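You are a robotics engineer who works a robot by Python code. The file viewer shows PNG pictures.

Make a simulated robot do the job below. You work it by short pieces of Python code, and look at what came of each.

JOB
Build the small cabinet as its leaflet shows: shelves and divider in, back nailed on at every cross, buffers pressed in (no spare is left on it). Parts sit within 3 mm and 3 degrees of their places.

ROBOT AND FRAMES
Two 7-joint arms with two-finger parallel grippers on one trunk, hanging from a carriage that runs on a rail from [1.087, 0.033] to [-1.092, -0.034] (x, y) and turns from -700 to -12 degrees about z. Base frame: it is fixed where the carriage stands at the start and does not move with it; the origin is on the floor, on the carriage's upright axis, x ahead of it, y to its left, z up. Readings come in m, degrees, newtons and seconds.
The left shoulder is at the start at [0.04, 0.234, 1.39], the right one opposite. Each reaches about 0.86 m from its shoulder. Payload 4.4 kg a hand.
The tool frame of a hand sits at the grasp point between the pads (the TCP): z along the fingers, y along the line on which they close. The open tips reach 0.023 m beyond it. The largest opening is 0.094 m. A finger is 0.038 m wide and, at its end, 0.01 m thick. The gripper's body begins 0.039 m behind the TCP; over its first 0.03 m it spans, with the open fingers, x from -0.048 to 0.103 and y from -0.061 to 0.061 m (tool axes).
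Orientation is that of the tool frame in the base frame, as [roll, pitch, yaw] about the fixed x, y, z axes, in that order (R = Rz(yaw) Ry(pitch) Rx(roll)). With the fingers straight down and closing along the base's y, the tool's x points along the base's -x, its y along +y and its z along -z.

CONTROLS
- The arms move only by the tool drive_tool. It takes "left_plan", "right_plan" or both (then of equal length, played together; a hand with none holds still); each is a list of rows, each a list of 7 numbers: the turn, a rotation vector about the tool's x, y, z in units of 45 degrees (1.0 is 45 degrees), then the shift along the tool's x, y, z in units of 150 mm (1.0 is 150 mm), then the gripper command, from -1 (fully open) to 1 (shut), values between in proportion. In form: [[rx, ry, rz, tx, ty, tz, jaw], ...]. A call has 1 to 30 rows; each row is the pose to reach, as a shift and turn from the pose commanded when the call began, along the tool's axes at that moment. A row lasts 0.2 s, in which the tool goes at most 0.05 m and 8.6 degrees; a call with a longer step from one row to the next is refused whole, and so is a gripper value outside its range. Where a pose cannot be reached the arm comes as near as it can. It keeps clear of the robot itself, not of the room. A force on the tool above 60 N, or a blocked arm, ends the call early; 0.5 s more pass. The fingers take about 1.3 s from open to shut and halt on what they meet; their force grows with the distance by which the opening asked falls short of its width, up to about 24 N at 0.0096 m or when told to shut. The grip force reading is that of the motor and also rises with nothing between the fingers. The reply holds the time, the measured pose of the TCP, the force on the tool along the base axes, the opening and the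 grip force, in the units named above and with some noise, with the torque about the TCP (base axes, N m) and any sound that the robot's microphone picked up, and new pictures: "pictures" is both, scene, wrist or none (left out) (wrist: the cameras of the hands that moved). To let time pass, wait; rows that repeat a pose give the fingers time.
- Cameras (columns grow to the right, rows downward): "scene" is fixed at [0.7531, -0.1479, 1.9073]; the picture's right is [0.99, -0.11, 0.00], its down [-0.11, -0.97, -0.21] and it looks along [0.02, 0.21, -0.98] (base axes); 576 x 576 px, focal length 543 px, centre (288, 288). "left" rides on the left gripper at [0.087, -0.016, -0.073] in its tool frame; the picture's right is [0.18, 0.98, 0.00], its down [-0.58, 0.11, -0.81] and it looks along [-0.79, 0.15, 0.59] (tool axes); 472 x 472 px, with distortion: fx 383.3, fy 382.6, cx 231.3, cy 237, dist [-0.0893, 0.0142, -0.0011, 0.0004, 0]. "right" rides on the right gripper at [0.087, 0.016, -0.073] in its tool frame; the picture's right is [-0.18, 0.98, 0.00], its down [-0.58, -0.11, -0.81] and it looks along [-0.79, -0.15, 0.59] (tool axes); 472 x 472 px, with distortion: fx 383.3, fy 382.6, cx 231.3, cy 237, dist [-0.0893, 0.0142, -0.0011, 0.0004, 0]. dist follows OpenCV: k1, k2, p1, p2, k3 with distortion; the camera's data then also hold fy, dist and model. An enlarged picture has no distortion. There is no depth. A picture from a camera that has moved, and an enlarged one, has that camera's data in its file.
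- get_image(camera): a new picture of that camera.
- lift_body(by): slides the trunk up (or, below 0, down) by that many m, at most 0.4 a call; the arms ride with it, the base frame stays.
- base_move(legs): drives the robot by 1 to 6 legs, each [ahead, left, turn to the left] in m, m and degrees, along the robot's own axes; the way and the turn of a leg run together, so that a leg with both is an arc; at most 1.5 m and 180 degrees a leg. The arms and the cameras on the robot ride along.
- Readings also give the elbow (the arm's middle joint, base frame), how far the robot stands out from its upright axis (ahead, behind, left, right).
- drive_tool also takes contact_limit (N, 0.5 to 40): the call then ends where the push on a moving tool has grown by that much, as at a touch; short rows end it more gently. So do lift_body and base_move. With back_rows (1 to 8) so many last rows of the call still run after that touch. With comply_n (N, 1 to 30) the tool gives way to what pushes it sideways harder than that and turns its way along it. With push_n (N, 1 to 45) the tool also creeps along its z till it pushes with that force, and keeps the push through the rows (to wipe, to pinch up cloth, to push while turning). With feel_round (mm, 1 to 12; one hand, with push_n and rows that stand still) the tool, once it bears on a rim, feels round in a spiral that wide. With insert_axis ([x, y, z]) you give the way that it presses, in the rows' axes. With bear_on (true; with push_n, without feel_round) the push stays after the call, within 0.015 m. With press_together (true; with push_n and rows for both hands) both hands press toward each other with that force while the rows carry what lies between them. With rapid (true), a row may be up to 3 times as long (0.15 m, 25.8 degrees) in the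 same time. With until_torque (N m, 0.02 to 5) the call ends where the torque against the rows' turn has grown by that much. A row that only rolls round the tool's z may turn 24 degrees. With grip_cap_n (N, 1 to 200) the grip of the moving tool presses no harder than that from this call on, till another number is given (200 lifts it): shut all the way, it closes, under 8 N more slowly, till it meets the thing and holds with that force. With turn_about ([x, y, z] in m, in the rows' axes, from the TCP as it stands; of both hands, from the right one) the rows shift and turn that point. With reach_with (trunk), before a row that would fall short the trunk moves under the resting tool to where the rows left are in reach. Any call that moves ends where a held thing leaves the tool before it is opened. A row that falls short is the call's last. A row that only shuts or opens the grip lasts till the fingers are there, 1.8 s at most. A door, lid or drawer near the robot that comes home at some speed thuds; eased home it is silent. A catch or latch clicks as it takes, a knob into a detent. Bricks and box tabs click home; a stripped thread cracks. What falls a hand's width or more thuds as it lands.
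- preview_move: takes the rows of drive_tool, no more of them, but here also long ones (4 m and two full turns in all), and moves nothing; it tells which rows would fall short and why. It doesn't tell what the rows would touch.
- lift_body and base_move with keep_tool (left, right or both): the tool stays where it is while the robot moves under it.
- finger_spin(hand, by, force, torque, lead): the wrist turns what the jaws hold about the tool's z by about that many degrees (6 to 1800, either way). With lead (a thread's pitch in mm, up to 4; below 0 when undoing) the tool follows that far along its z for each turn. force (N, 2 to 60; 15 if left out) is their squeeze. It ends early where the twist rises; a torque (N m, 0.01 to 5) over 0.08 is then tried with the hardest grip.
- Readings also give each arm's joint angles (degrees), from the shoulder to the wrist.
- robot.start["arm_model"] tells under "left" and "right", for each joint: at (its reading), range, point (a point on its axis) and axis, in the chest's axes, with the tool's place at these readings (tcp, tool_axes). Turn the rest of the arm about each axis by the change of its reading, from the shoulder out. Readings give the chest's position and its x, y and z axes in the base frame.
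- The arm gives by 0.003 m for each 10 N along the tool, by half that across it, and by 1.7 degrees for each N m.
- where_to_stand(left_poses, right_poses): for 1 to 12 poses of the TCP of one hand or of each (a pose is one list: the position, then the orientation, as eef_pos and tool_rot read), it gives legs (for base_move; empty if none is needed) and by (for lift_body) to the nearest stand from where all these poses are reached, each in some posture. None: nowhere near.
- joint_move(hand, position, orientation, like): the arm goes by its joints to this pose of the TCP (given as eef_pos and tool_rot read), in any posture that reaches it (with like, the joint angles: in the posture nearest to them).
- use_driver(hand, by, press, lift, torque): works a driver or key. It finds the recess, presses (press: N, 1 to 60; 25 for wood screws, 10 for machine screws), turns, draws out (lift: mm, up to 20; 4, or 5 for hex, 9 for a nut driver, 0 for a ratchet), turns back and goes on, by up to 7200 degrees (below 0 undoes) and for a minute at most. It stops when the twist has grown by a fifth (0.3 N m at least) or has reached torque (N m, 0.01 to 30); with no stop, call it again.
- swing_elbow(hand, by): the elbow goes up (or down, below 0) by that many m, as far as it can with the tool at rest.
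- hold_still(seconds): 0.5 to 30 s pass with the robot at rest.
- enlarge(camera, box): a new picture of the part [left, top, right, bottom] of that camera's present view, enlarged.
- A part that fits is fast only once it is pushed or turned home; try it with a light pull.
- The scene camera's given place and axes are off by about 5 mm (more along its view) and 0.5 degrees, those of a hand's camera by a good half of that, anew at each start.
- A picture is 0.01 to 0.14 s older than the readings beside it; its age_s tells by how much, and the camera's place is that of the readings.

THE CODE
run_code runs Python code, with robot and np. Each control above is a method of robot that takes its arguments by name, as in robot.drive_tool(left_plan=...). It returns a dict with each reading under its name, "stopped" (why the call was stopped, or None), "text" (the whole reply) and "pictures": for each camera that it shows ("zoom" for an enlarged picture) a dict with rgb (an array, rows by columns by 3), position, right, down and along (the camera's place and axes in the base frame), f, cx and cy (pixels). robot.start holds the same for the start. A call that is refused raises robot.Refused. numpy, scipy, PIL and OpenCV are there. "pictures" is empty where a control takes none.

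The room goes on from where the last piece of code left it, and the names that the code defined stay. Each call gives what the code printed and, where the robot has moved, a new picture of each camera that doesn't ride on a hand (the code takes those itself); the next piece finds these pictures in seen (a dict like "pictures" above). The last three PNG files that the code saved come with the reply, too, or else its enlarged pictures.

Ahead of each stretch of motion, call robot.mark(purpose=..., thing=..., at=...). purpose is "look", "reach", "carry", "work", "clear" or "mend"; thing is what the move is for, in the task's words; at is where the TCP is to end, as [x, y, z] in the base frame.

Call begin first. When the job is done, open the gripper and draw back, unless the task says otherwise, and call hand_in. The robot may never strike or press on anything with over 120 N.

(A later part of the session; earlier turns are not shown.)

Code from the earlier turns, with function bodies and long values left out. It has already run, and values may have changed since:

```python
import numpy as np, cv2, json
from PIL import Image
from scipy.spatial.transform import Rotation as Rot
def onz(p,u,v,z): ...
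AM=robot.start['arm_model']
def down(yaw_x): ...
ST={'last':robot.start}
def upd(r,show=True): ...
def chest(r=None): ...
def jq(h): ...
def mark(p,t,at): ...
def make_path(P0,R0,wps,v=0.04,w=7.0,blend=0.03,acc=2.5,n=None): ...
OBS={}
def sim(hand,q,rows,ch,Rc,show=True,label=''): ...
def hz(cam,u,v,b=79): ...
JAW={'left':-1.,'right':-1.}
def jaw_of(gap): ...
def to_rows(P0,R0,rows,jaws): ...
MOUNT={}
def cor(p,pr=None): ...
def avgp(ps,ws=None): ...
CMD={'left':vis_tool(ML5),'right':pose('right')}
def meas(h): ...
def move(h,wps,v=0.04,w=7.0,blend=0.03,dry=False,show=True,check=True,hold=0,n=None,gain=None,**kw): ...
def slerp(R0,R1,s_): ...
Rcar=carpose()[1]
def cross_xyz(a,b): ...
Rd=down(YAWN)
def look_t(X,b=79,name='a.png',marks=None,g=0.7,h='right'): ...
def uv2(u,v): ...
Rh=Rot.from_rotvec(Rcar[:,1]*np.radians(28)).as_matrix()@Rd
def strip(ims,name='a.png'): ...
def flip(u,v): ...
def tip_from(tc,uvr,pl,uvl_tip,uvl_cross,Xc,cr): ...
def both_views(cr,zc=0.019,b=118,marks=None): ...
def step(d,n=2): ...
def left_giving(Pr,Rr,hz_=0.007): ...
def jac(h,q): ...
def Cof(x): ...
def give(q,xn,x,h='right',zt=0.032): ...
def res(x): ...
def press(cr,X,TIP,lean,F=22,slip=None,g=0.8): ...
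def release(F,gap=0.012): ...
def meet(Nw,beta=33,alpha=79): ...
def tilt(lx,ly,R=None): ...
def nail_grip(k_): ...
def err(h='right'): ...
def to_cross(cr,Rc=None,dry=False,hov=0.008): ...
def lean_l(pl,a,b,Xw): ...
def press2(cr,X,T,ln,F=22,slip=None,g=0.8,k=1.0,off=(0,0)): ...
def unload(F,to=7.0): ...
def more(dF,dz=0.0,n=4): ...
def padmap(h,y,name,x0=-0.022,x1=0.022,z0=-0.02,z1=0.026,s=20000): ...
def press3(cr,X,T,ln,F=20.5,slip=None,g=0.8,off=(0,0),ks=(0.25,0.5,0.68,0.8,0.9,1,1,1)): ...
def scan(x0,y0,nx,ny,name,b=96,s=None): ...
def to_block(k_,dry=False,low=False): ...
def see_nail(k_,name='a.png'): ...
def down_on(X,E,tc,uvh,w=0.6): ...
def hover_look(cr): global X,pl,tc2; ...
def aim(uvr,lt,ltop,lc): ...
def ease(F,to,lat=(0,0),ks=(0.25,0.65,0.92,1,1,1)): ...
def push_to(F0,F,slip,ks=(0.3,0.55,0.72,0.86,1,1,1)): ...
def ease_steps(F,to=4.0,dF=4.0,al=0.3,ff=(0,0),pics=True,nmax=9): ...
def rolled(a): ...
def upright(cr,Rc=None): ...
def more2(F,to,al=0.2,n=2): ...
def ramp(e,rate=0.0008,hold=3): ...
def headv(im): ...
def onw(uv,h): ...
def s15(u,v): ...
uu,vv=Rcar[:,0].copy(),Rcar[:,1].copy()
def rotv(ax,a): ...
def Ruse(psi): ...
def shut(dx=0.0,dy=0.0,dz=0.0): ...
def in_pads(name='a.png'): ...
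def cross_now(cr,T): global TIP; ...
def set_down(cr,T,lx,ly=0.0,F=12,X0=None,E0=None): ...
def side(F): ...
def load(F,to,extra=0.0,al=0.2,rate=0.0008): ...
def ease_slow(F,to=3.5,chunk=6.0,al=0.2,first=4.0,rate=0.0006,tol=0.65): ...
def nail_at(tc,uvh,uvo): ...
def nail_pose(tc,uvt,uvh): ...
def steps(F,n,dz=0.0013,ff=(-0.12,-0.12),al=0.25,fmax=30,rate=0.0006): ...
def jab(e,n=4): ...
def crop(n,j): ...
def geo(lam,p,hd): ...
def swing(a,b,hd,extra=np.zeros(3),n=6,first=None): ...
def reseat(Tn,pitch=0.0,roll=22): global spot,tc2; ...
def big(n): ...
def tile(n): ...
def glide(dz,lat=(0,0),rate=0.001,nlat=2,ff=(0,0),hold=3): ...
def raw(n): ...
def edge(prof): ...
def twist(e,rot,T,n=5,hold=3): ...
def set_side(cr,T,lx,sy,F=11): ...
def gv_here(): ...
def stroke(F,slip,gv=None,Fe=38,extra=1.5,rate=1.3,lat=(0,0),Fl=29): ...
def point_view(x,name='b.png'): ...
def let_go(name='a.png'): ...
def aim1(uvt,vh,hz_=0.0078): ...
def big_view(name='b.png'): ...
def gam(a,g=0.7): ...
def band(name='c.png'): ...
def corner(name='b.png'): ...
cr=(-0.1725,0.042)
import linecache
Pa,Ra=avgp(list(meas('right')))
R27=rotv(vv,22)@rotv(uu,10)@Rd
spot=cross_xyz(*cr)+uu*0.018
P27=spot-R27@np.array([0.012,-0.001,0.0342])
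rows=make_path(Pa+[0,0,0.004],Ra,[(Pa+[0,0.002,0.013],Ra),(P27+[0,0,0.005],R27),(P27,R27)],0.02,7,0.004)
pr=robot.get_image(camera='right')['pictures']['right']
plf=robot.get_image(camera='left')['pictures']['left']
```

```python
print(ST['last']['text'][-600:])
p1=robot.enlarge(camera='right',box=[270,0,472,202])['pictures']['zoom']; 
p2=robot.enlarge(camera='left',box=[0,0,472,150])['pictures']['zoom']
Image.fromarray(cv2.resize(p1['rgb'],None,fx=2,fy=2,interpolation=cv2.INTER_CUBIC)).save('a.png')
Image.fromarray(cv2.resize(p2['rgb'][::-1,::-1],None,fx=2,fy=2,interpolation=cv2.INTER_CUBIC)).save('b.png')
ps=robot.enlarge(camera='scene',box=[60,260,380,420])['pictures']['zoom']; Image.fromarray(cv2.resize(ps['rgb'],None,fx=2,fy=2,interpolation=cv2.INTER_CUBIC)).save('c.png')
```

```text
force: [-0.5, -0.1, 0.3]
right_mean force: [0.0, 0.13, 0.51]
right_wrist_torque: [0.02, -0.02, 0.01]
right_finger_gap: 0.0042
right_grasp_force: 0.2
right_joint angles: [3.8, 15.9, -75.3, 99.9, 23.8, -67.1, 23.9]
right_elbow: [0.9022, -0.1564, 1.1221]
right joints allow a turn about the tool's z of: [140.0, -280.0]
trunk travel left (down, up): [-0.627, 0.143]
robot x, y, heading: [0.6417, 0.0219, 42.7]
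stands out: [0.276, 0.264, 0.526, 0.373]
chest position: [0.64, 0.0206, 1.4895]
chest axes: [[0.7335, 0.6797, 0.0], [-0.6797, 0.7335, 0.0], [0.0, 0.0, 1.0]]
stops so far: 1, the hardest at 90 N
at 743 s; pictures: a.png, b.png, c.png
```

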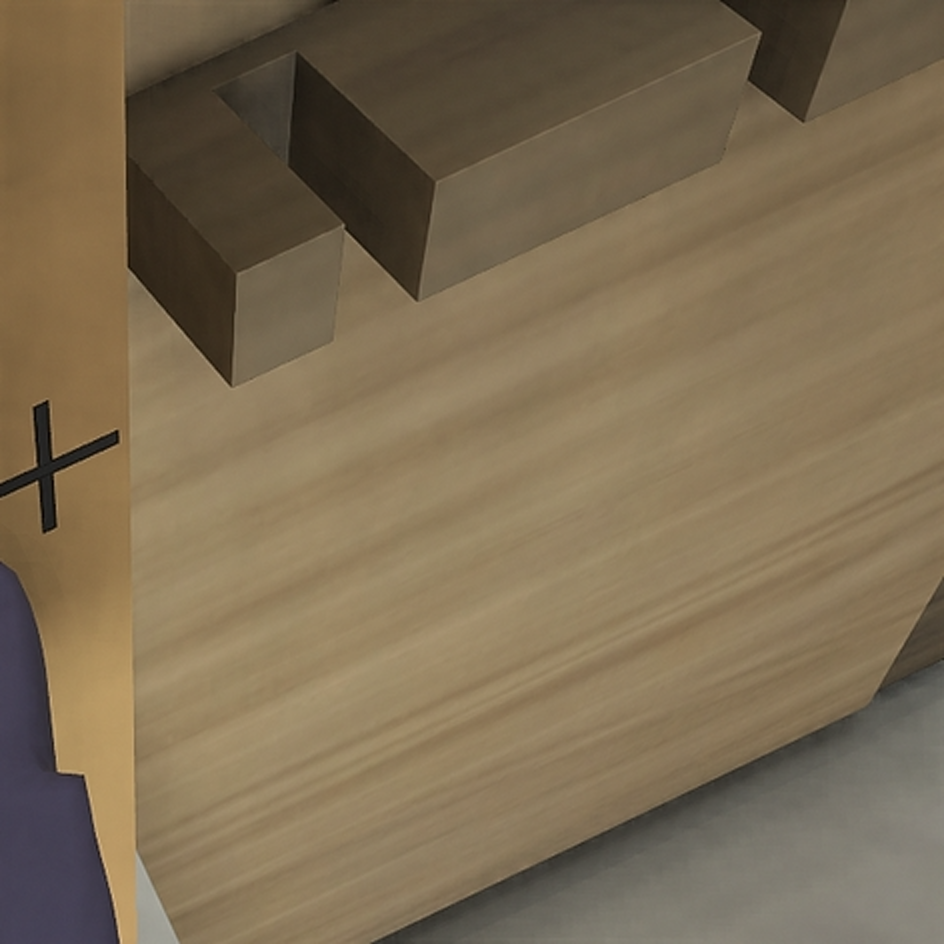

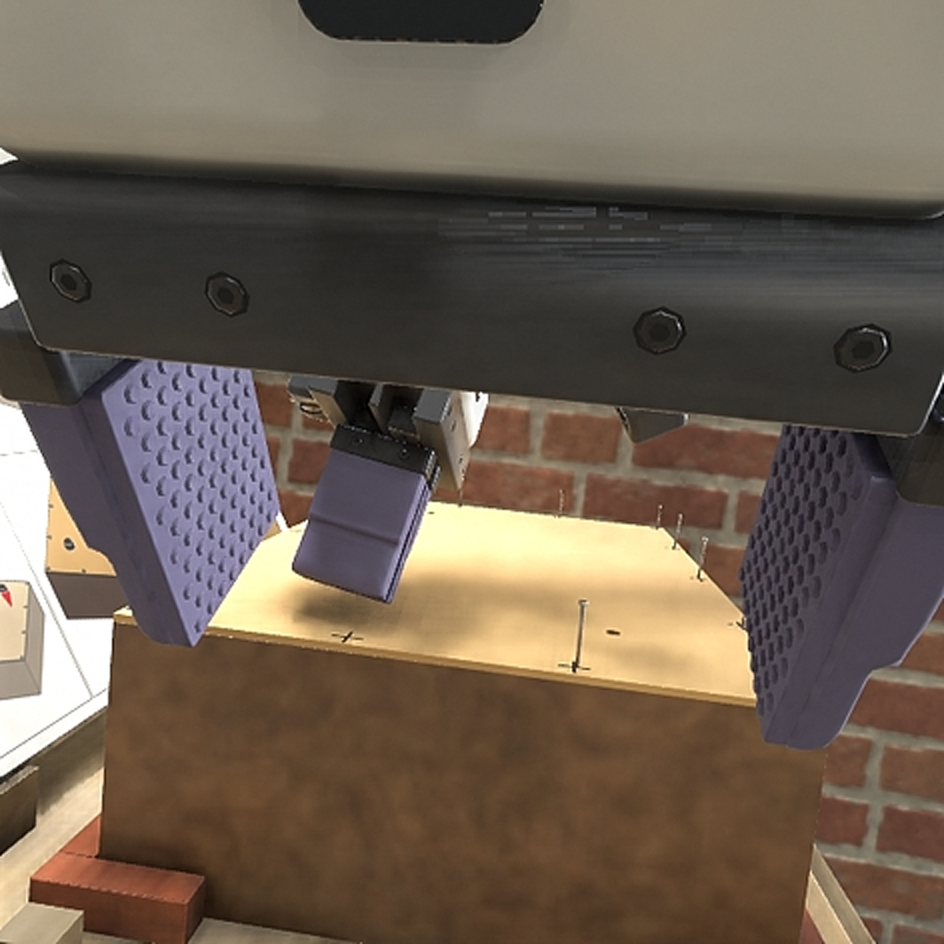

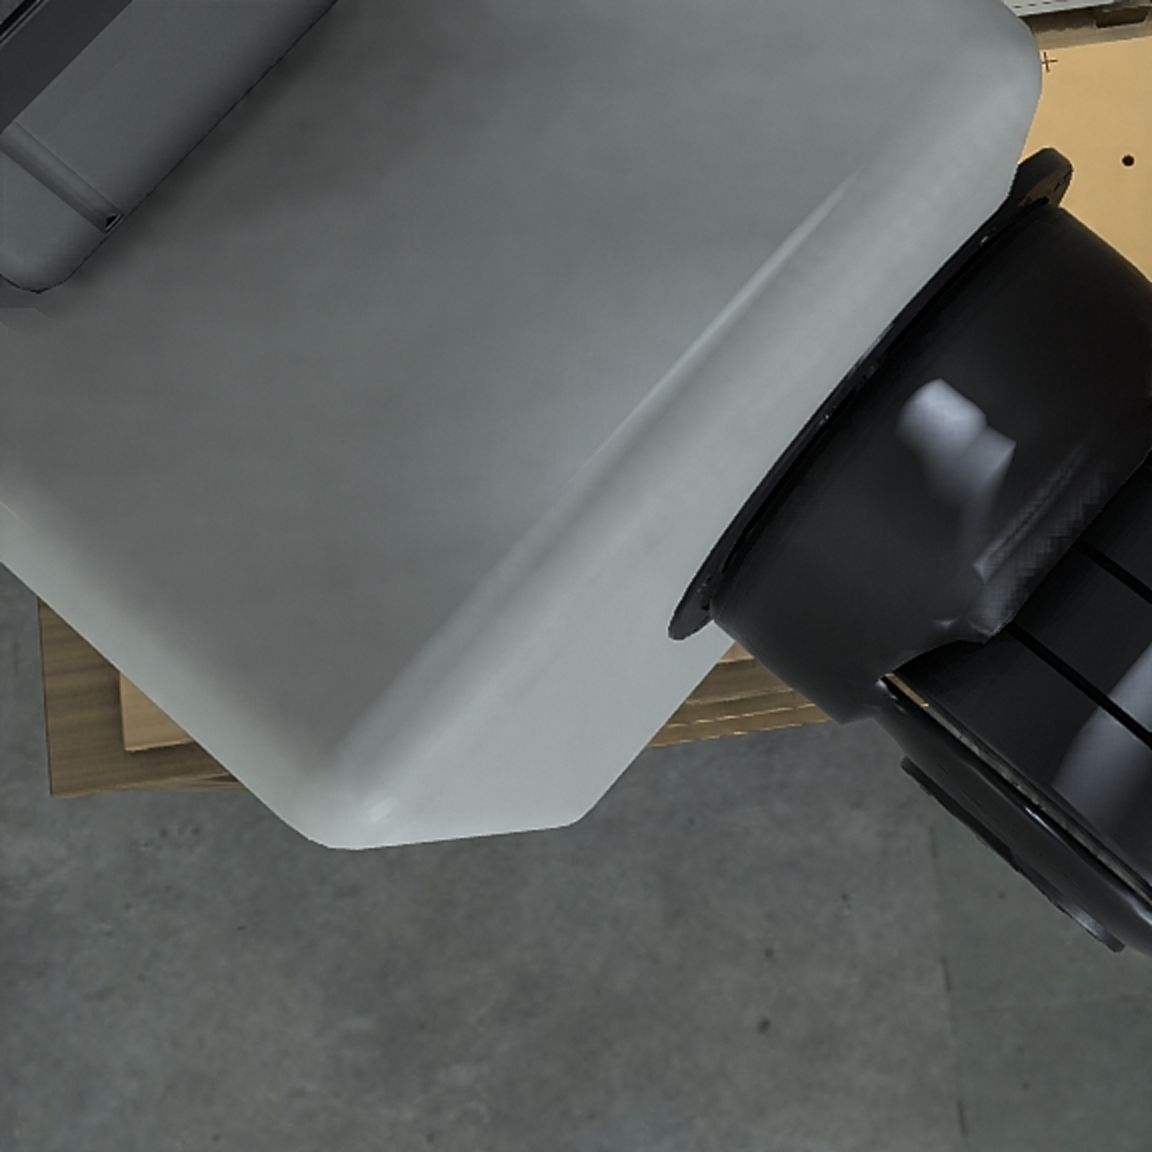

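```python
print(CMD['left'][0],CMD['left'][1].round(3),jq('left'))
pL=robot.get_image(camera='left')['pictures']['left']; print(pL['position'],pL['along'],pL['down'],pL['right'])
print(Rh.round(3))
```

```text
[0.53 0.09 0.96] [[-0.848  0.035  0.53 ]
 [ 0.03   0.999 -0.018]
 [-0.53   0.    -0.848]] [-50.   37.9 -50.  117.4 -44.6 -33.8  38.9]
[0.4148 0.0788 0.9747] [ 0.9913  0.1074 -0.0772] [0.0658 0.1064 0.9922] [-0.1147  0.9885 -0.0984]
[[ 0.032 -0.882 -0.469]
 [-0.999 -0.028 -0.015]
 [ 0.     0.469 -0.883]]
at 743 s; pictures: none, as the robot has not moved
```

```python
RLd=down(178.0); Pl1=np.array([0.50,0.095,0.955])
mark('mend','nail',Pl1)
r=move('left',[(Pl1,RLd)],pictures='none',gain=0,show=False)
pL=robot.get_image(camera='left')['pictures']['left']
Image.fromarray(cv2.resize(pL['rgb'][::-1,::-1],None,fx=2,fy=2,interpolation=cv2.INTER_CUBIC)).save('a.png')
print(OBS)
```

```text
sim 8 rows q [-43.  35. -54. 123. -19. -72.  21.] elb [0.226 0.221 1.244] err 0.0 0.0 margin 16.0 j 1 {}
{'wall': (array([0.469 , 1.0149, 1.2   ]), array([[ 0.9995, -0.0307,  0.    ],
       [ 0.0307,  0.9995,  0.    ],
       [ 0.    ,  0.    ,  1.    ]]), array([3. , 0.5, 1.5])), 'brick': (array([1.8841, 0.0579, 1.2   ]), array([[ 0.9995, -0.0307,  0.    ],
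       [ 0.0307,  0.9995,  0.    ],
       [ 0.    ,  0.    ,  1.    ]]), array([0.5, 3. , 1.5])), 'bench': (array([0.8388, 0.2159, 0.386 ]), array([[ 0.9995, -0.0307,  0.    ],
       [ 0.0307,  0.9995,  0.    ],
       [ 0.    ,  0.    ,  1.    ]]), array([0.52 , 0.3  , 0.386])), 'leaflet': (array([0.8286, 0.3724, 0.9295]), array([[ 0.9995, -0.0157,  0.0272],
       [ 0.0314,  0.4998, -0.8656],
       [ 0.    ,  0.866 ,  0.5   ]]), array([0.212 , 0.1523, 0.004 ])), 'carcass': (array([0.8377, 0.1108, 0.8301]), array([[ 0.9995, -0.0307,  0.    ],
       [ 0.0307,  0.9995,  0.    ],
       [ 0.    ,  0.    ,  1.    ]]), array([0.181 , 0.131 , 0.0565]))}
at 745 s; pictures: scene, a.png
```

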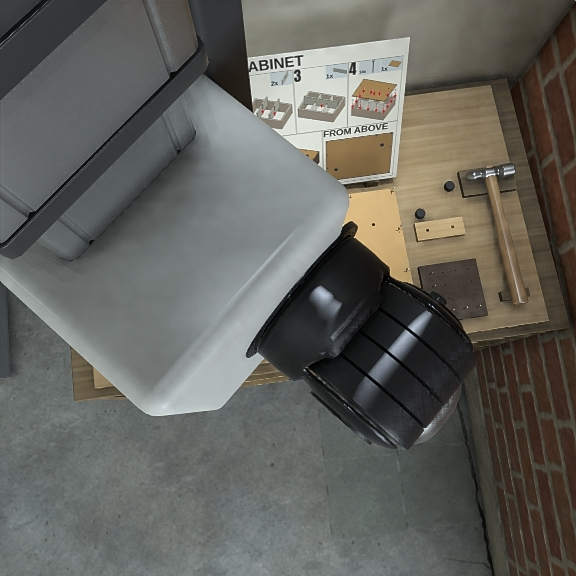

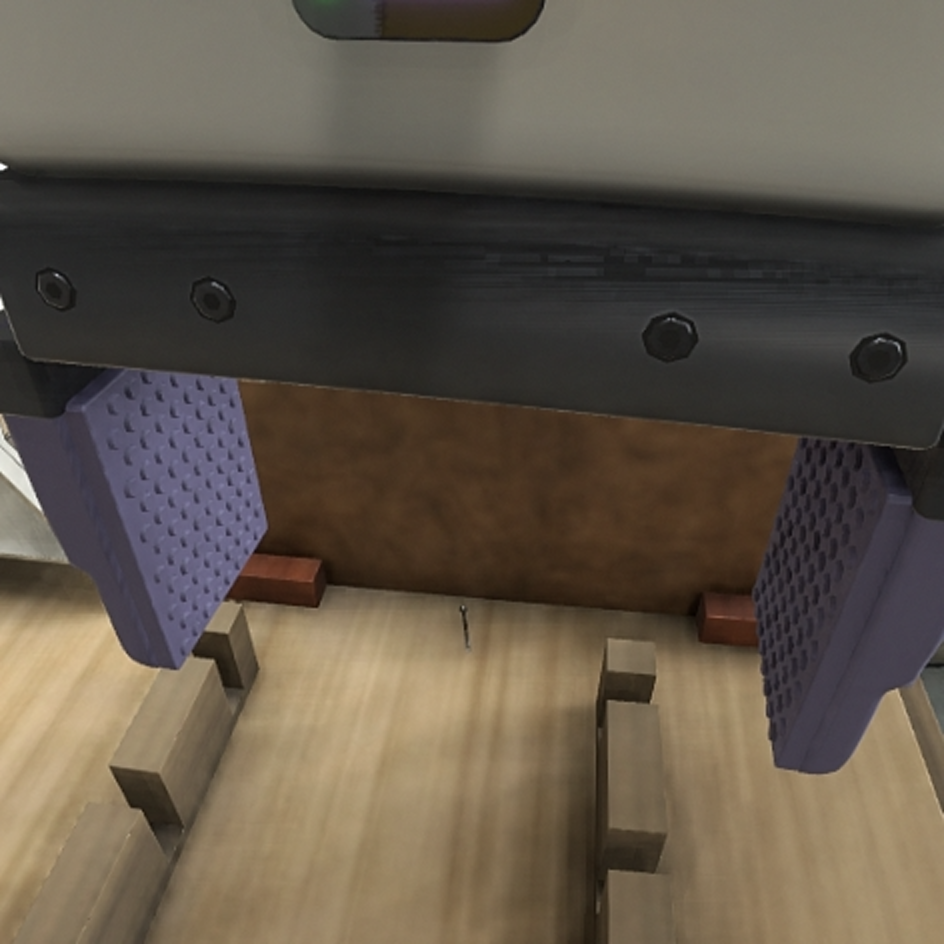

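```python
pz=cor(hz('left',471-232,471-313,60))
Image.fromarray(cv2.resize(pz['rgb'][::-1,::-1],None,fx=2,fy=2,interpolation=cv2.INTER_CUBIC)).save('a.png')
pw=cor(hz('left',236,130,260))
Image.fromarray(cv2.resize(pw['rgb'][::-1,::-1],None,fx=2,fy=2,interpolation=cv2.INTER_CUBIC)).save('b.png')
```

```text
at 745 s; pictures: a.png, b.png
```

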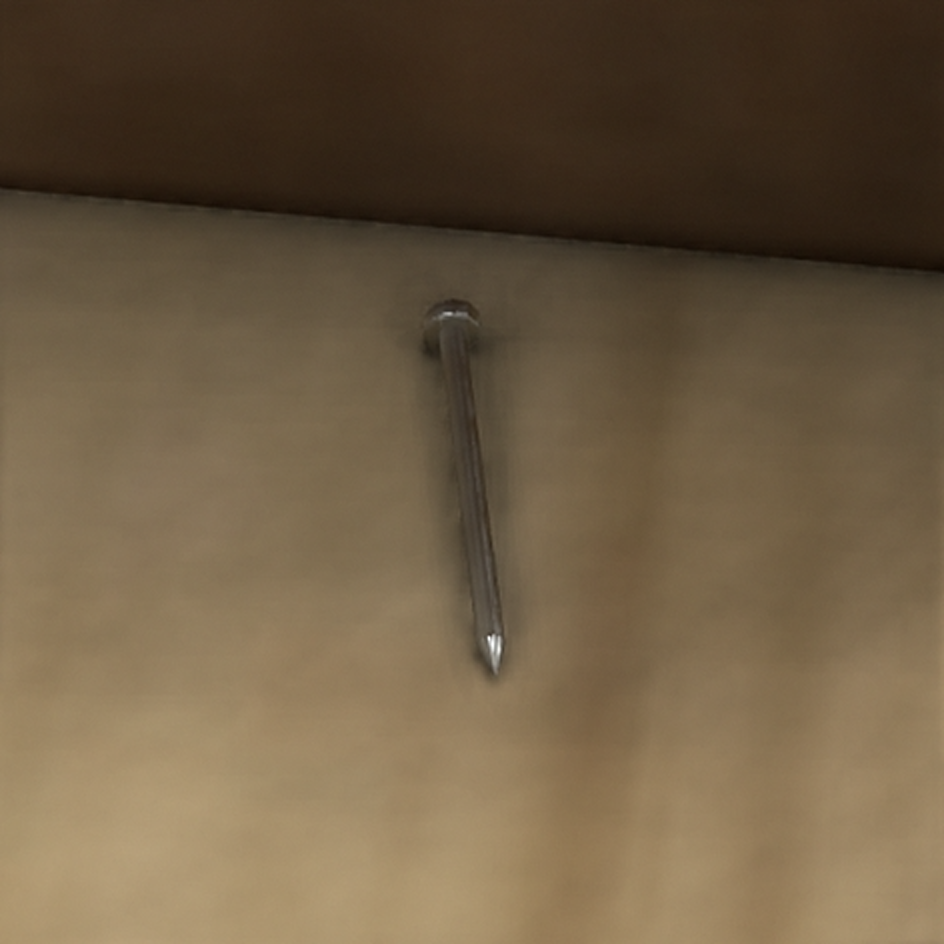

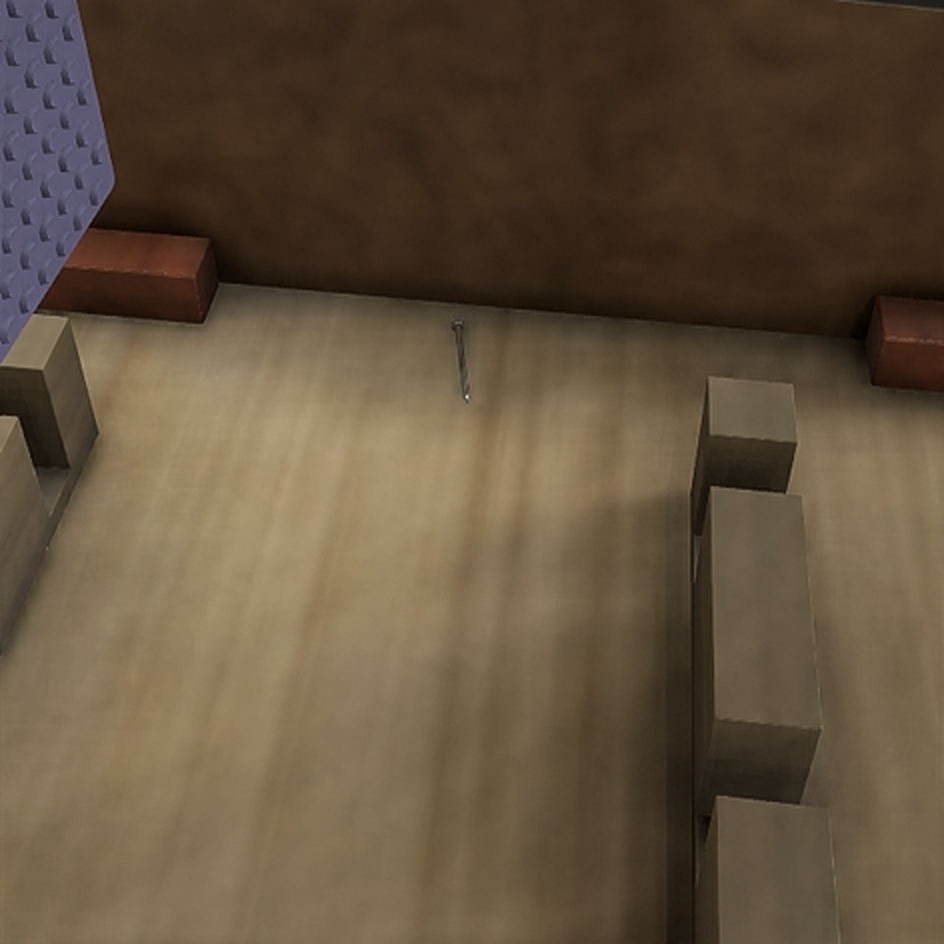

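```python
ZB=0.7715; C0=np.array([0.8377,0.1108,0])
def uvw(X): return (Rcar.T@(X-C0)*1000).round(1)
H2=onz(pz,*flip(451,324),ZB+0.0018); T2=onz(pz,*flip(497,678),ZB+0.0006)
print(H2,T2,uvw(H2),uvw(T2),np.linalg.norm(H2-T2))
for uv in ((0,187),(943,270)): print('foot',uvw(onz(pz,*flip(*uv),ZB)))
for uv,z in (((203,322),ZB),((873,386),ZB),((98,433),ZB),((690,497),ZB),((708,377),ZB+0.03),((793,383),ZB+0.03),((68,317),ZB+0.03),((716,720),ZB+0.03),((820,729),ZB+0.03)): print(uv,uvw(onz(pw,*flip(*uv),z)))
print(MOUNT['left'],AM['left']['range'])
```

```text
[0.6489 0.1265 0.7733] [0.6241 0.1197 0.7721] [-188.2   21.7  773.3] [-213.2   15.7  772.1] 0.025727182415144607
foot [-178.7   50.7  771.5]
foot [-178.6   -6.7  771.5]
(203, 322) [-193.8   88.9  771.5]
(873, 386) [-194.4  -85.   771.5]
(98, 433) [-232.5  103.5  771.5]
(690, 497) [-233.6  -39.1  771.5]
(708, 377) [-223.6  -40.3  801.5]
(793, 383) [-223.   -59.2  801.5]
(68, 317) [-223.6  108.8  801.5]
(716, 720) [-303.   -40.7  801.5]
(820, 729) [-302.4  -58.8  801.5]
(array([ 0.0873, -0.0162, -0.0732]), array([[ 0.1819, -0.5827, -0.7921],
       [ 0.9833,  0.1078,  0.1465],
       [ 0.    , -0.8055,  0.5926]])) [[-66.0, 170.0], [-23.0, 147.0], [-147.0, 147.0], [2.0, 144.0], [-164.0, 164.0], [-115.0, 115.0], [-172.0, 172.0]]
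at 745 s; pictures: none, as the robot has not moved
```

```python
for z in (0.035,0.04,0.045): print(z,uvw(onz(pw,*flip(708,377),ZB+z)),uvw(onz(pw,*flip(68,317),ZB+z)))
def Rpit(th,psi=0.0):
    t=np.radians(th); return rotv(np.array([0,0,1.]),psi)@Rcar@np.array([[-np.cos(t),0,np.sin(t)],[0,1,0],[-np.sin(t),0,-np.cos(t)]])
def W_(u,v,z): return C0+Rcar@np.array([u,v,0])*0.001+[0,0,ZB+z*0.001]
Rt=Rpit(38,3); CN=np.array([0.0146,0,0.0195])
def at_corner(u,v,h,R_=None): return W_(u,v,h+4)-(Rt if R_ is None else R_)@CN
wl=[(at_corner(-245,19,70),Rt,jaw_of(0.016)),(at_corner(-214,17,10),Rt,jaw_of(0.012))]
move('left',wl,dry=True)
rows=make_path(*CMD['left'],wl)
for P_,R_,_ in rows: print(uvw(P_),[ (uvw(P_+R_@np.array(x))-[0,0,771.5]).round(0).tolist() for x in ([0.103,-0.016,-0.06],[0.03,-0.061,-0.039],[-0.058,0,-0.052],[-0.0186,0,0.0235])])
print(robot.preview_move(left_plan=to_rows(*CMD['left'],rows,[0]*len(rows)))['text'])
```

```text
0.035 [-228.1  -39.8  806.5] [-228.1  106.1  806.5]
0.04 [-232.6  -39.2  811.5] [-232.6  103.4  811.5]
0.045 [-237.1  -38.6  816.5] [-237.1  100.8  816.5]
sim 10 rows q [-36.  16. -38.  84. -52. -12.  46.] elb [0.308 0.148 1.181] err 0.0 0.0 margin 22.0 j 4 {'bench': (0.018, 'cam'), 'carcass': (0.027, 'box')}
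[-334.9   -4.2  952.1] [[-440.0, -14.0, 238.0], [-370.0, -63.0, 219.0], [-278.0, -8.0, 234.0], [-316.0, -5.0, 158.0]]
[-325.3   -1.7  943.3] [[-434.0, -12.0, 222.0], [-362.0, -61.0, 208.0], [-272.0, -5.0, 229.0], [-305.0, -3.0, 150.0]]
[-309.4    2.4  928.7] [[-423.0, -10.0, 195.0], [-349.0, -58.0, 189.0], [-263.0, 0.0, 220.0], [-286.0, 2.0, 138.0]]
[-293.5    6.5  914. ] [[-410.0, -9.0, 167.0], [-335.0, -54.0, 170.0], [-255.0, 6.0, 210.0], [-268.0, 6.0, 126.0]]
[-277.6   10.6  899.4] [[-396.0, -7.0, 139.0], [-320.0, -51.0, 150.0], [-247.0, 10.0, 199.0], [-251.0, 11.0, 114.0]]
[-261.7   14.8  884.7] [[-380.0, -5.0, 111.0], [-306.0, -48.0, 131.0], [-239.0, 15.0, 188.0], [-234.0, 16.0, 103.0]]
[-245.5   17.8  866.2] [[-363.0, -4.0, 82.0], [-290.0, -45.0, 108.0], [-230.0, 18.0, 171.0], [-217.0, 19.0, 87.0]]
[-228.4   17.9  836.8] [[-346.0, -4.0, 49.0], [-273.0, -46.0, 78.0], [-215.0, 19.0, 142.0], [-199.0, 19.0, 58.0]]
[-218.    17.2  816.6] [[-335.0, -5.0, 29.0], [-262.0, -46.0, 57.0], [-204.0, 18.0, 122.0], [-189.0, 19.0, 38.0]]
[-214.5   17.   809.9] [[-332.0, -5.0, 22.0], [-259.0, -46.0, 51.0], [-201.0, 18.0, 115.0], [-185.0, 18.0, 31.0]]
every row is in reach
at 745 s; pictures: scene
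```

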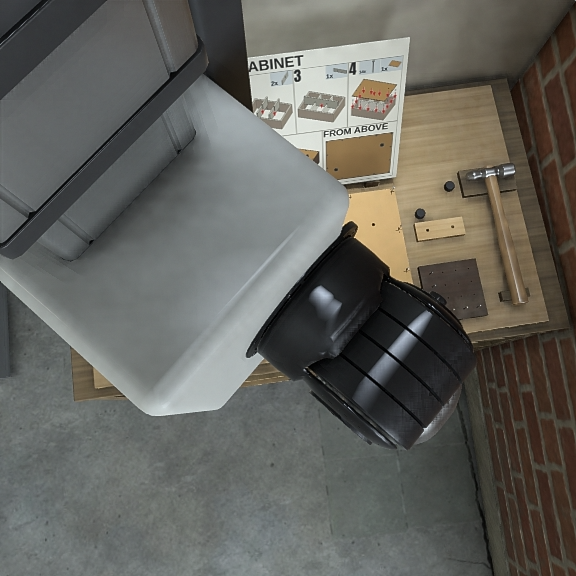

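```python
mark('mend','nail',at_corner(-208,17,0))
r=move('left',wl,pictures='none',gain=0,show=False,hold=1,check=False)
print(r['stopped'],r['left_contact_force'],(err('left')*1000).round(1))
Pa,Ra=avgp(list(meas('left'))); Xh=Ra.T@(H2-Pa); Xt=Ra.T@(T2-Pa); print(Xh*1000,Xt*1000,uvw(Pa+Ra@CN))
tl=look_t((Xh+Xt)/2,140,h='left',g=0.6,marks=[Xh,Xt])
pL=robot.get_image(camera='left')['pictures']['left']
Image.fromarray(cv2.resize(pL['rgb'][::-1,::-1],None,fx=2,fy=2,interpolation=cv2.INTER_CUBIC)).save('b.png')
```

```text
None [0.2, 0.4, 0.4] [ 0.6 -0.9 -1.2]
[ 1.3611  4.3961 46.2817] [21.8747 -0.4801 31.5405] [-215.    16.   786.1]
at 748 s; pictures: scene, a.png, b.png
```

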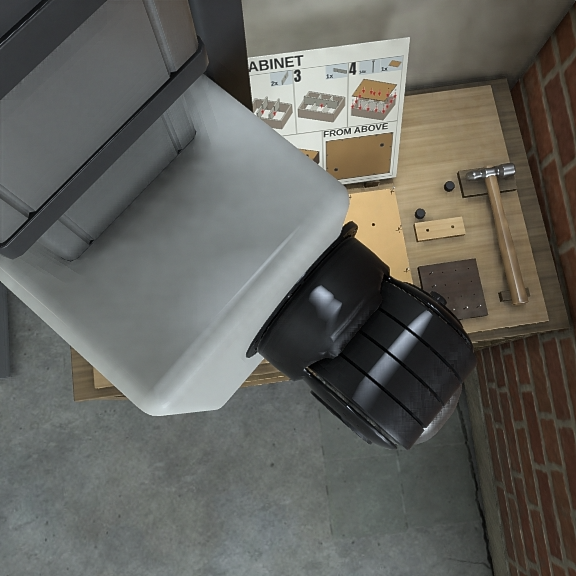

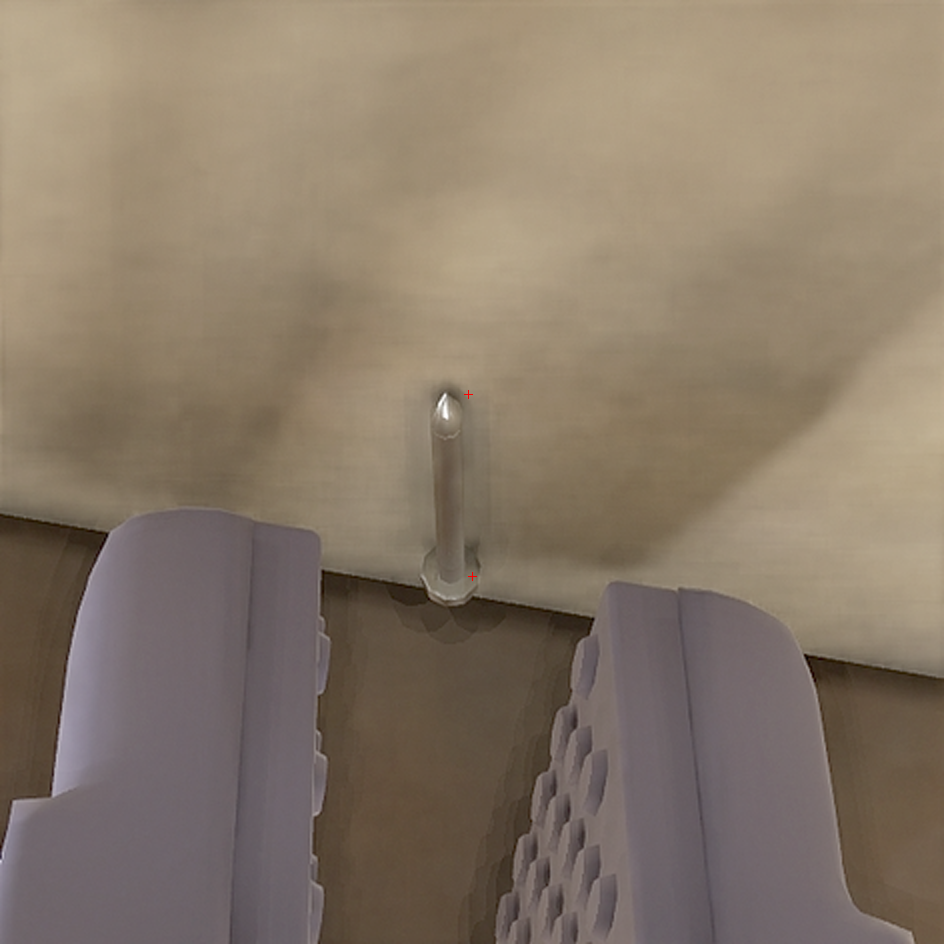

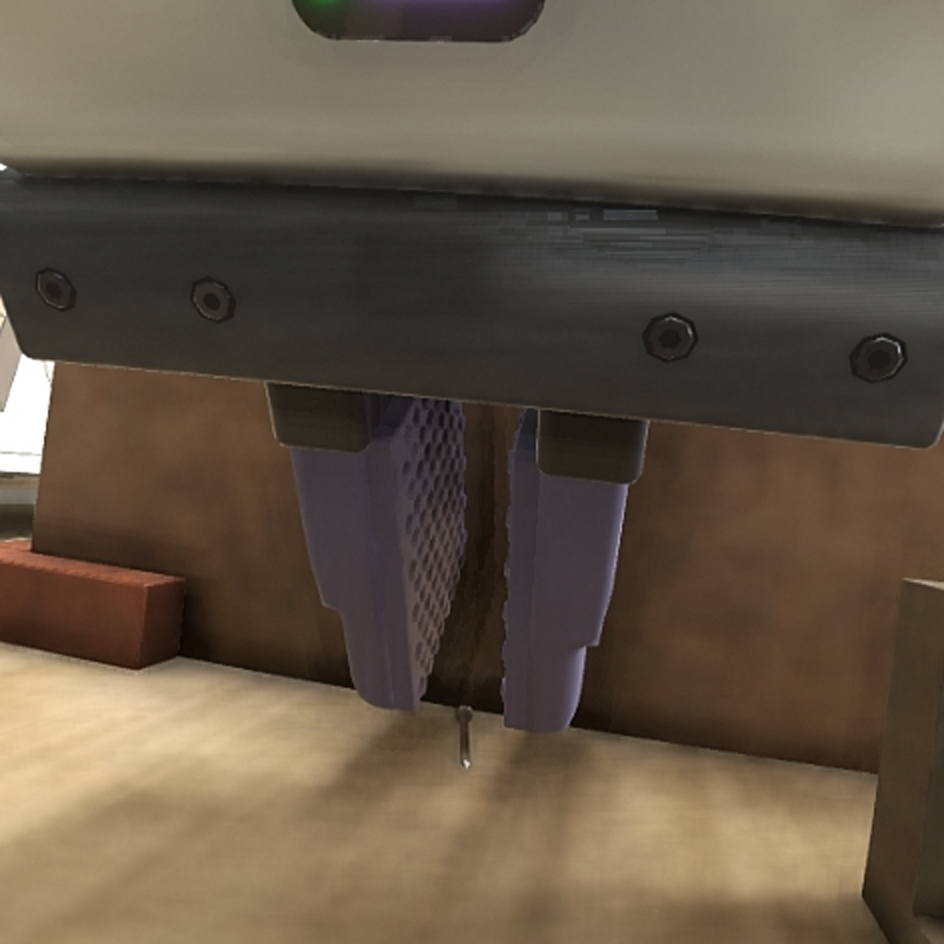

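```python
P,R=CMD['left']; d0=Rcar@np.array([0.0065,-0.0003,0])
pts=[d0*0.5+[0,0,-0.0025],d0*0.9+[0,0,-0.005],d0+[0,0,-0.0068]]+[d0+[0,0,-0.0068-0.0009*i] for i in range(1,9)]
rows=[(P+x,R,0) for x in pts]
r=robot.drive_tool(left_plan=to_rows(P,R,rows,[jaw_of(0.010)]*len(rows)),contact_limit=3,pictures='none'); upd(r,False); JAW['left']=jaw_of(0.010)
Pa,Ra=avgp(list(meas('left'))); print(r['stopped'],r['left_contact_force'],r['left_wrist_torque'],uvw(Pa+Ra@CN))
CMD['left']=(Pa,Ra) if r['stopped'] else rows[-1][:2]
Xh=Ra.T@(H2-Pa); Xt=Ra.T@(T2-Pa); print(Xh*1000,Xt*1000)
tl=look_t((Xh+Xt)/2,100,h='left',g=0.6,marks=[Xh,Xt])
```

```text
stopped in row 6 (left hand): the force on the tool changed by as much as was asked; the commanded pose now lies on the row's line, as far along as the tool got [-1.2, 0.2, 0.5] [-0.01, 0.03, 0.01] [-208.4   15.8  777.5]
[ 1.2024  5.     35.4108] [21.7292  0.1234 20.6882]
at 750 s; pictures: scene, a.png
```

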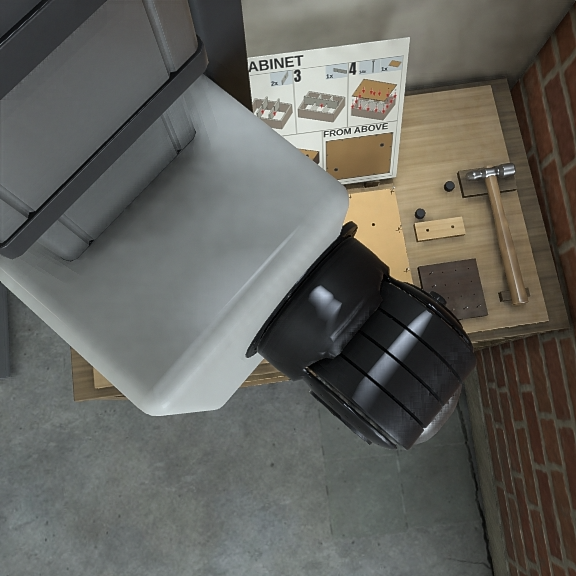

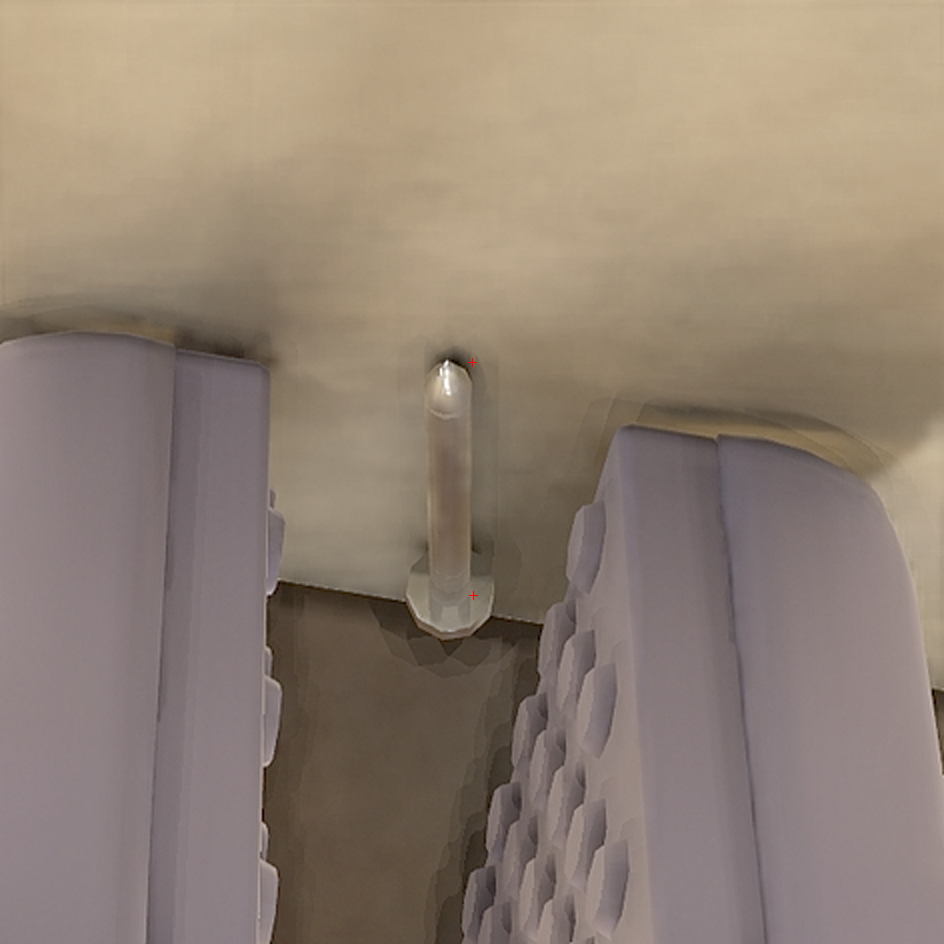

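```python
P,R=CMD['left']; d=Rcar@np.array([-0.0002,-0.0006,-0.0018])
rows=[(P+d,R,0)]*3
r=robot.drive_tool(left_plan=to_rows(P,R,rows,[jaw_of(0.006)]*3),pictures='none'); upd(r,False); CMD['left']=(P+d,R)
Pa,Ra=avgp(list(meas('left'))); print(r['left_mean force'],r['left_wrist_torque'],uvw(Pa+Ra@CN))
tl=look_t((Xh+Xt)/2,100,h='left',g=0.6,marks=[Xh,Xt],name='b.png')
if r['left_mean force'][2]>1.2:
    r=robot.drive_tool(left_plan=[[0,0,0,0,0,0,1]]*2,grip_cap_n=8,pictures='none'); upd(r,False); JAW['left']=1.0
    print(r['left_finger_gap'],r['left_grasp_force'],r['left_contact_force'])
    tl=look_t((Xh+Xt)/2,100,h='left',g=0.6,marks=[Xh,Xt])
```

```text
[-1.1, 0.64, 7.27] [-0.05, -0.02, -0.02] [-208.4   15.1  777.5]
0.0009 7.4 [0.0, -0.4, 7.7]
at 752 s; pictures: scene, b.png, a.png
```

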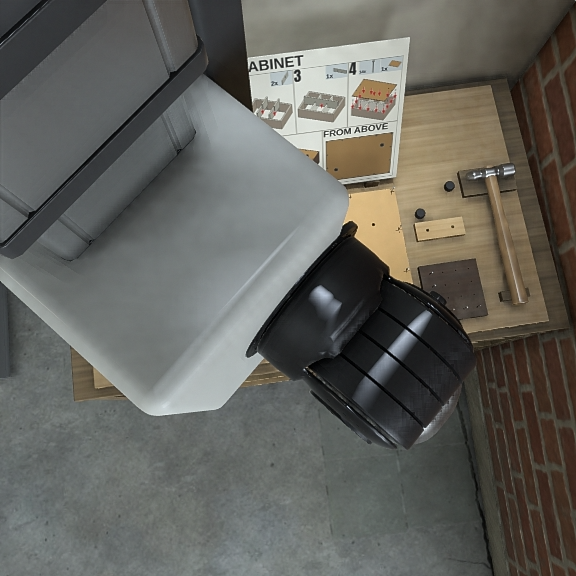

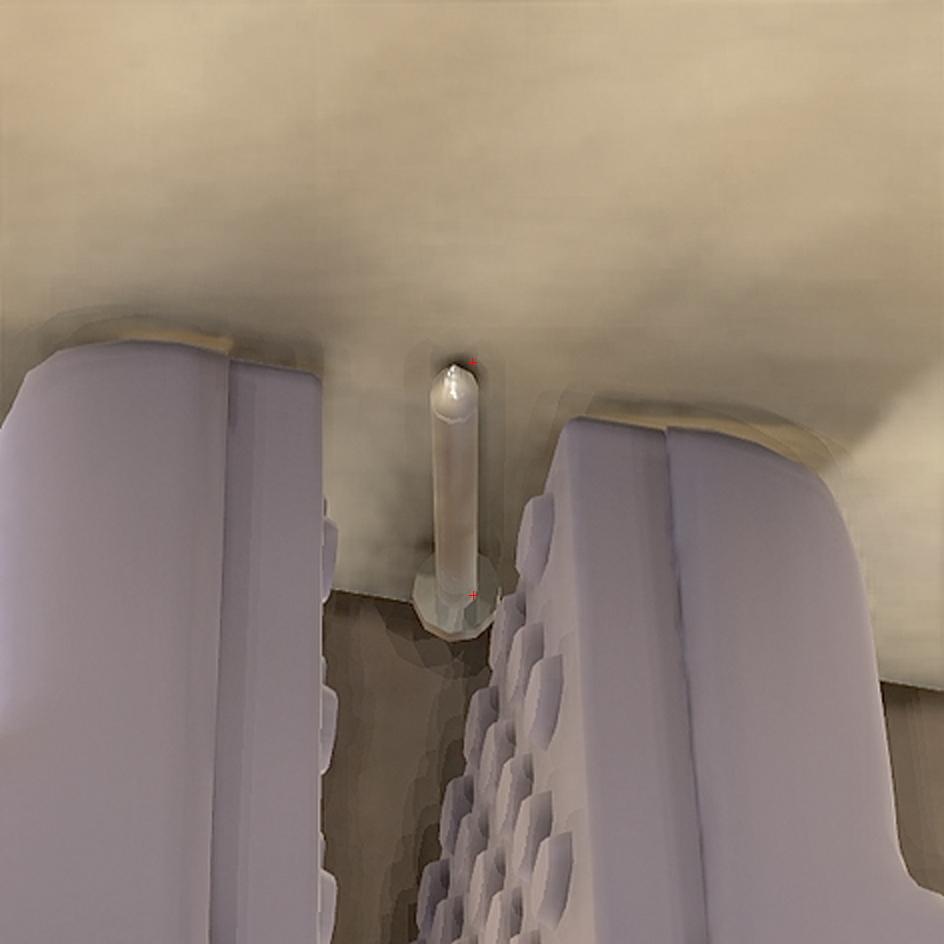

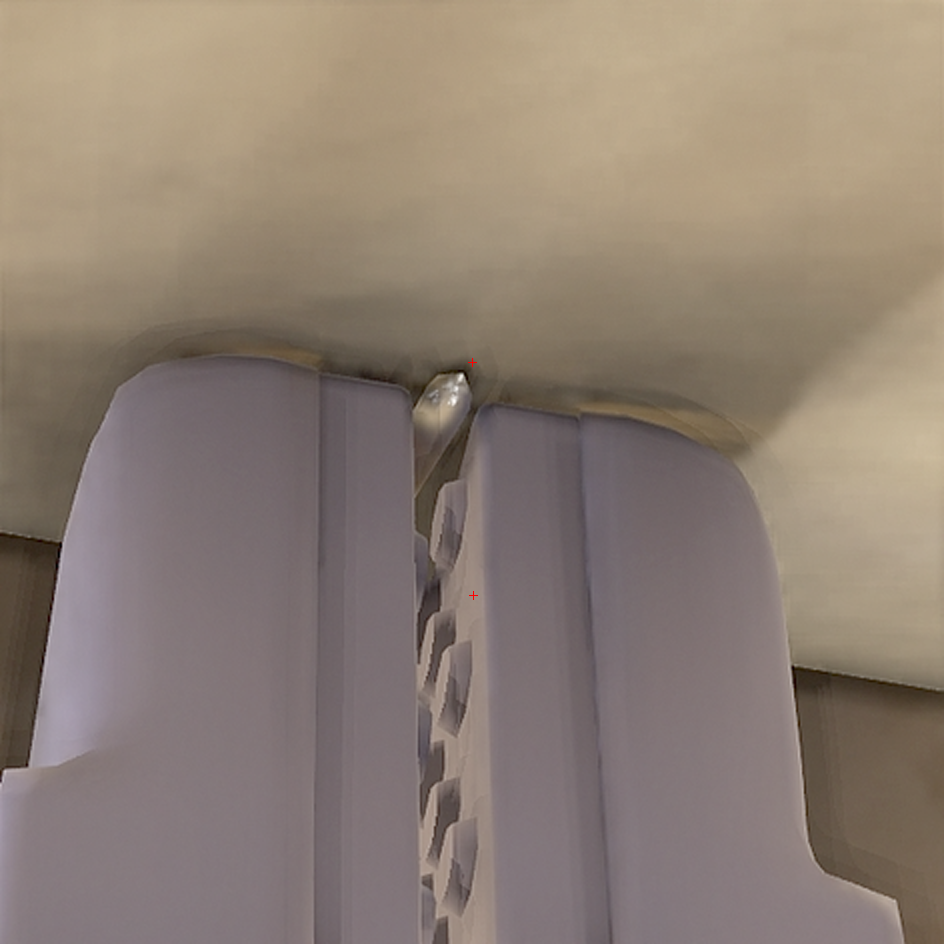

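```python
P,R=CMD['left']; e=Rt@np.array([np.cos(np.radians(38)),0,-np.sin(np.radians(38))]); print(e)
pts=[e*0.0005+[0,0,0.0018],e*0.005+[0,0,0.003],e*0.013+[0,0,0.003],e*0.021+[0,0,0.003],e*0.026+[0,0,0.0027],e*0.027+[0,0,0.0023]]
mark('mend','nail',P+pts[-1])
rows=[(P+x,R,0) for x in pts]
r=robot.drive_tool(left_plan=to_rows(P,R,rows,[1.0]*len(rows)),pictures='none'); upd(r,False); CMD['left']=rows[-1][:2]
Pa,Ra=avgp(list(meas('left'))); print(r['stopped'],r['left_finger_gap'],r['left_contact_force'],uvw(Pa+Ra@CN))
tl=look_t((Xh+Xt)/2,100,h='left',g=0.6,marks=[Xh,Xt],name='b.png')
```

```text
[-0.9965 -0.0841 -0.    ]
None 0.0009 [-0.2, -0.1, -0.4] [-235.9   13.3  777.5]
at 753 s; pictures: scene, b.png
```

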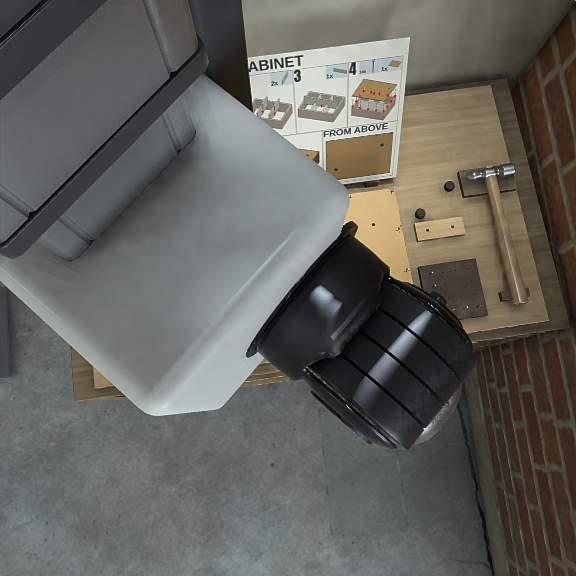

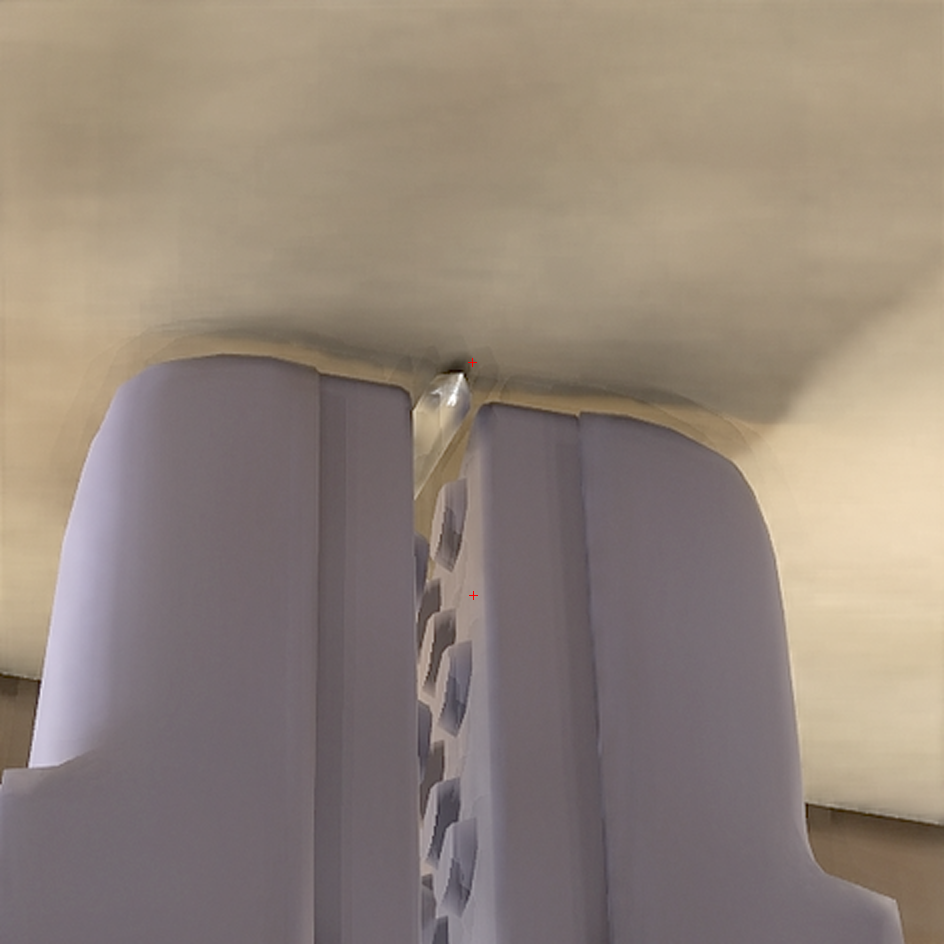

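```python
T2n=Pa+Ra@np.array([0.0215,-0.0007,0.0207]); H2n=T2n-e*0.0257+[0,0,0.0012]; print(uvw(T2n),uvw(H2n))
R0_=Rpit(0,3); Pg=T2n-R0_@[-0.0110,0,0]; Pg[2]=ZB+0.0235
P,R=CMD['left']; mark('mend','nail',Pg)
r=robot.drive_tool(left_plan=[[0,0,0,0,0,0,jaw_of(0.012)]],grip_cap_n=200,pictures='none'); upd(r,False); JAW['left']=jaw_of(0.012)
LC=np.array([0.0186,0,0.0235]); c0=P+R@LC; c1=Pg+R0_@LC; rows=[]
for s_,h_ in ((0.04,3),(0.17,5.5),(0.34,6.5),(0.52,6.5),(0.7,6.5),(0.87,6),(0.97,5.5),(1,5),(1,5)):
    Ri=slerp(R,R0_,s_); ci=c0+(c1-c0)*s_; ci[2]=ZB+h_*0.001; rows.append((ci-Ri@LC,Ri,0))
sim('left',jq('left'),rows,*chest(),label='sim')
r=robot.drive_tool(left_plan=to_rows(P,R,rows,[jaw_of(0.012)]*len(rows)),pictures='none'); upd(r,False); CMD['left']=rows[-1][:2]
Pa,Ra=avgp(list(meas('left'))); Xh=Ra.T@(H2n-Pa); Xt=Ra.T@(T2n-Pa); print(r['stopped'],Xh*1000,Xt*1000,(err('left')*1000).round(1),Rot.from_matrix(R0_.T@Ra).as_rotvec(degrees=True))
tl=look_t((Xh+Xt)/2,100,h='left',g=0.6,marks=[Xh,Xt])
```

```text
[-240.6   12.4  772.3] [-214.9   13.8  773.5]
sim 9 rows q [-23.  22. -57.  89. -10. -60.  27.] elb [0.342 0.218 1.154] err 0.0 0.0 margin 27.0 j 1 {'bench': (0.015, 'cam'), 'carcass': (0.013, 'box')}
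None [-35.9765  -0.7589  26.2711] [-10.2767  -0.7049  27.4753] [-0.7  0.8  0.2] [ 0.1861  0.0095 -0.1116]
at 756 s; pictures: scene, a.png
```

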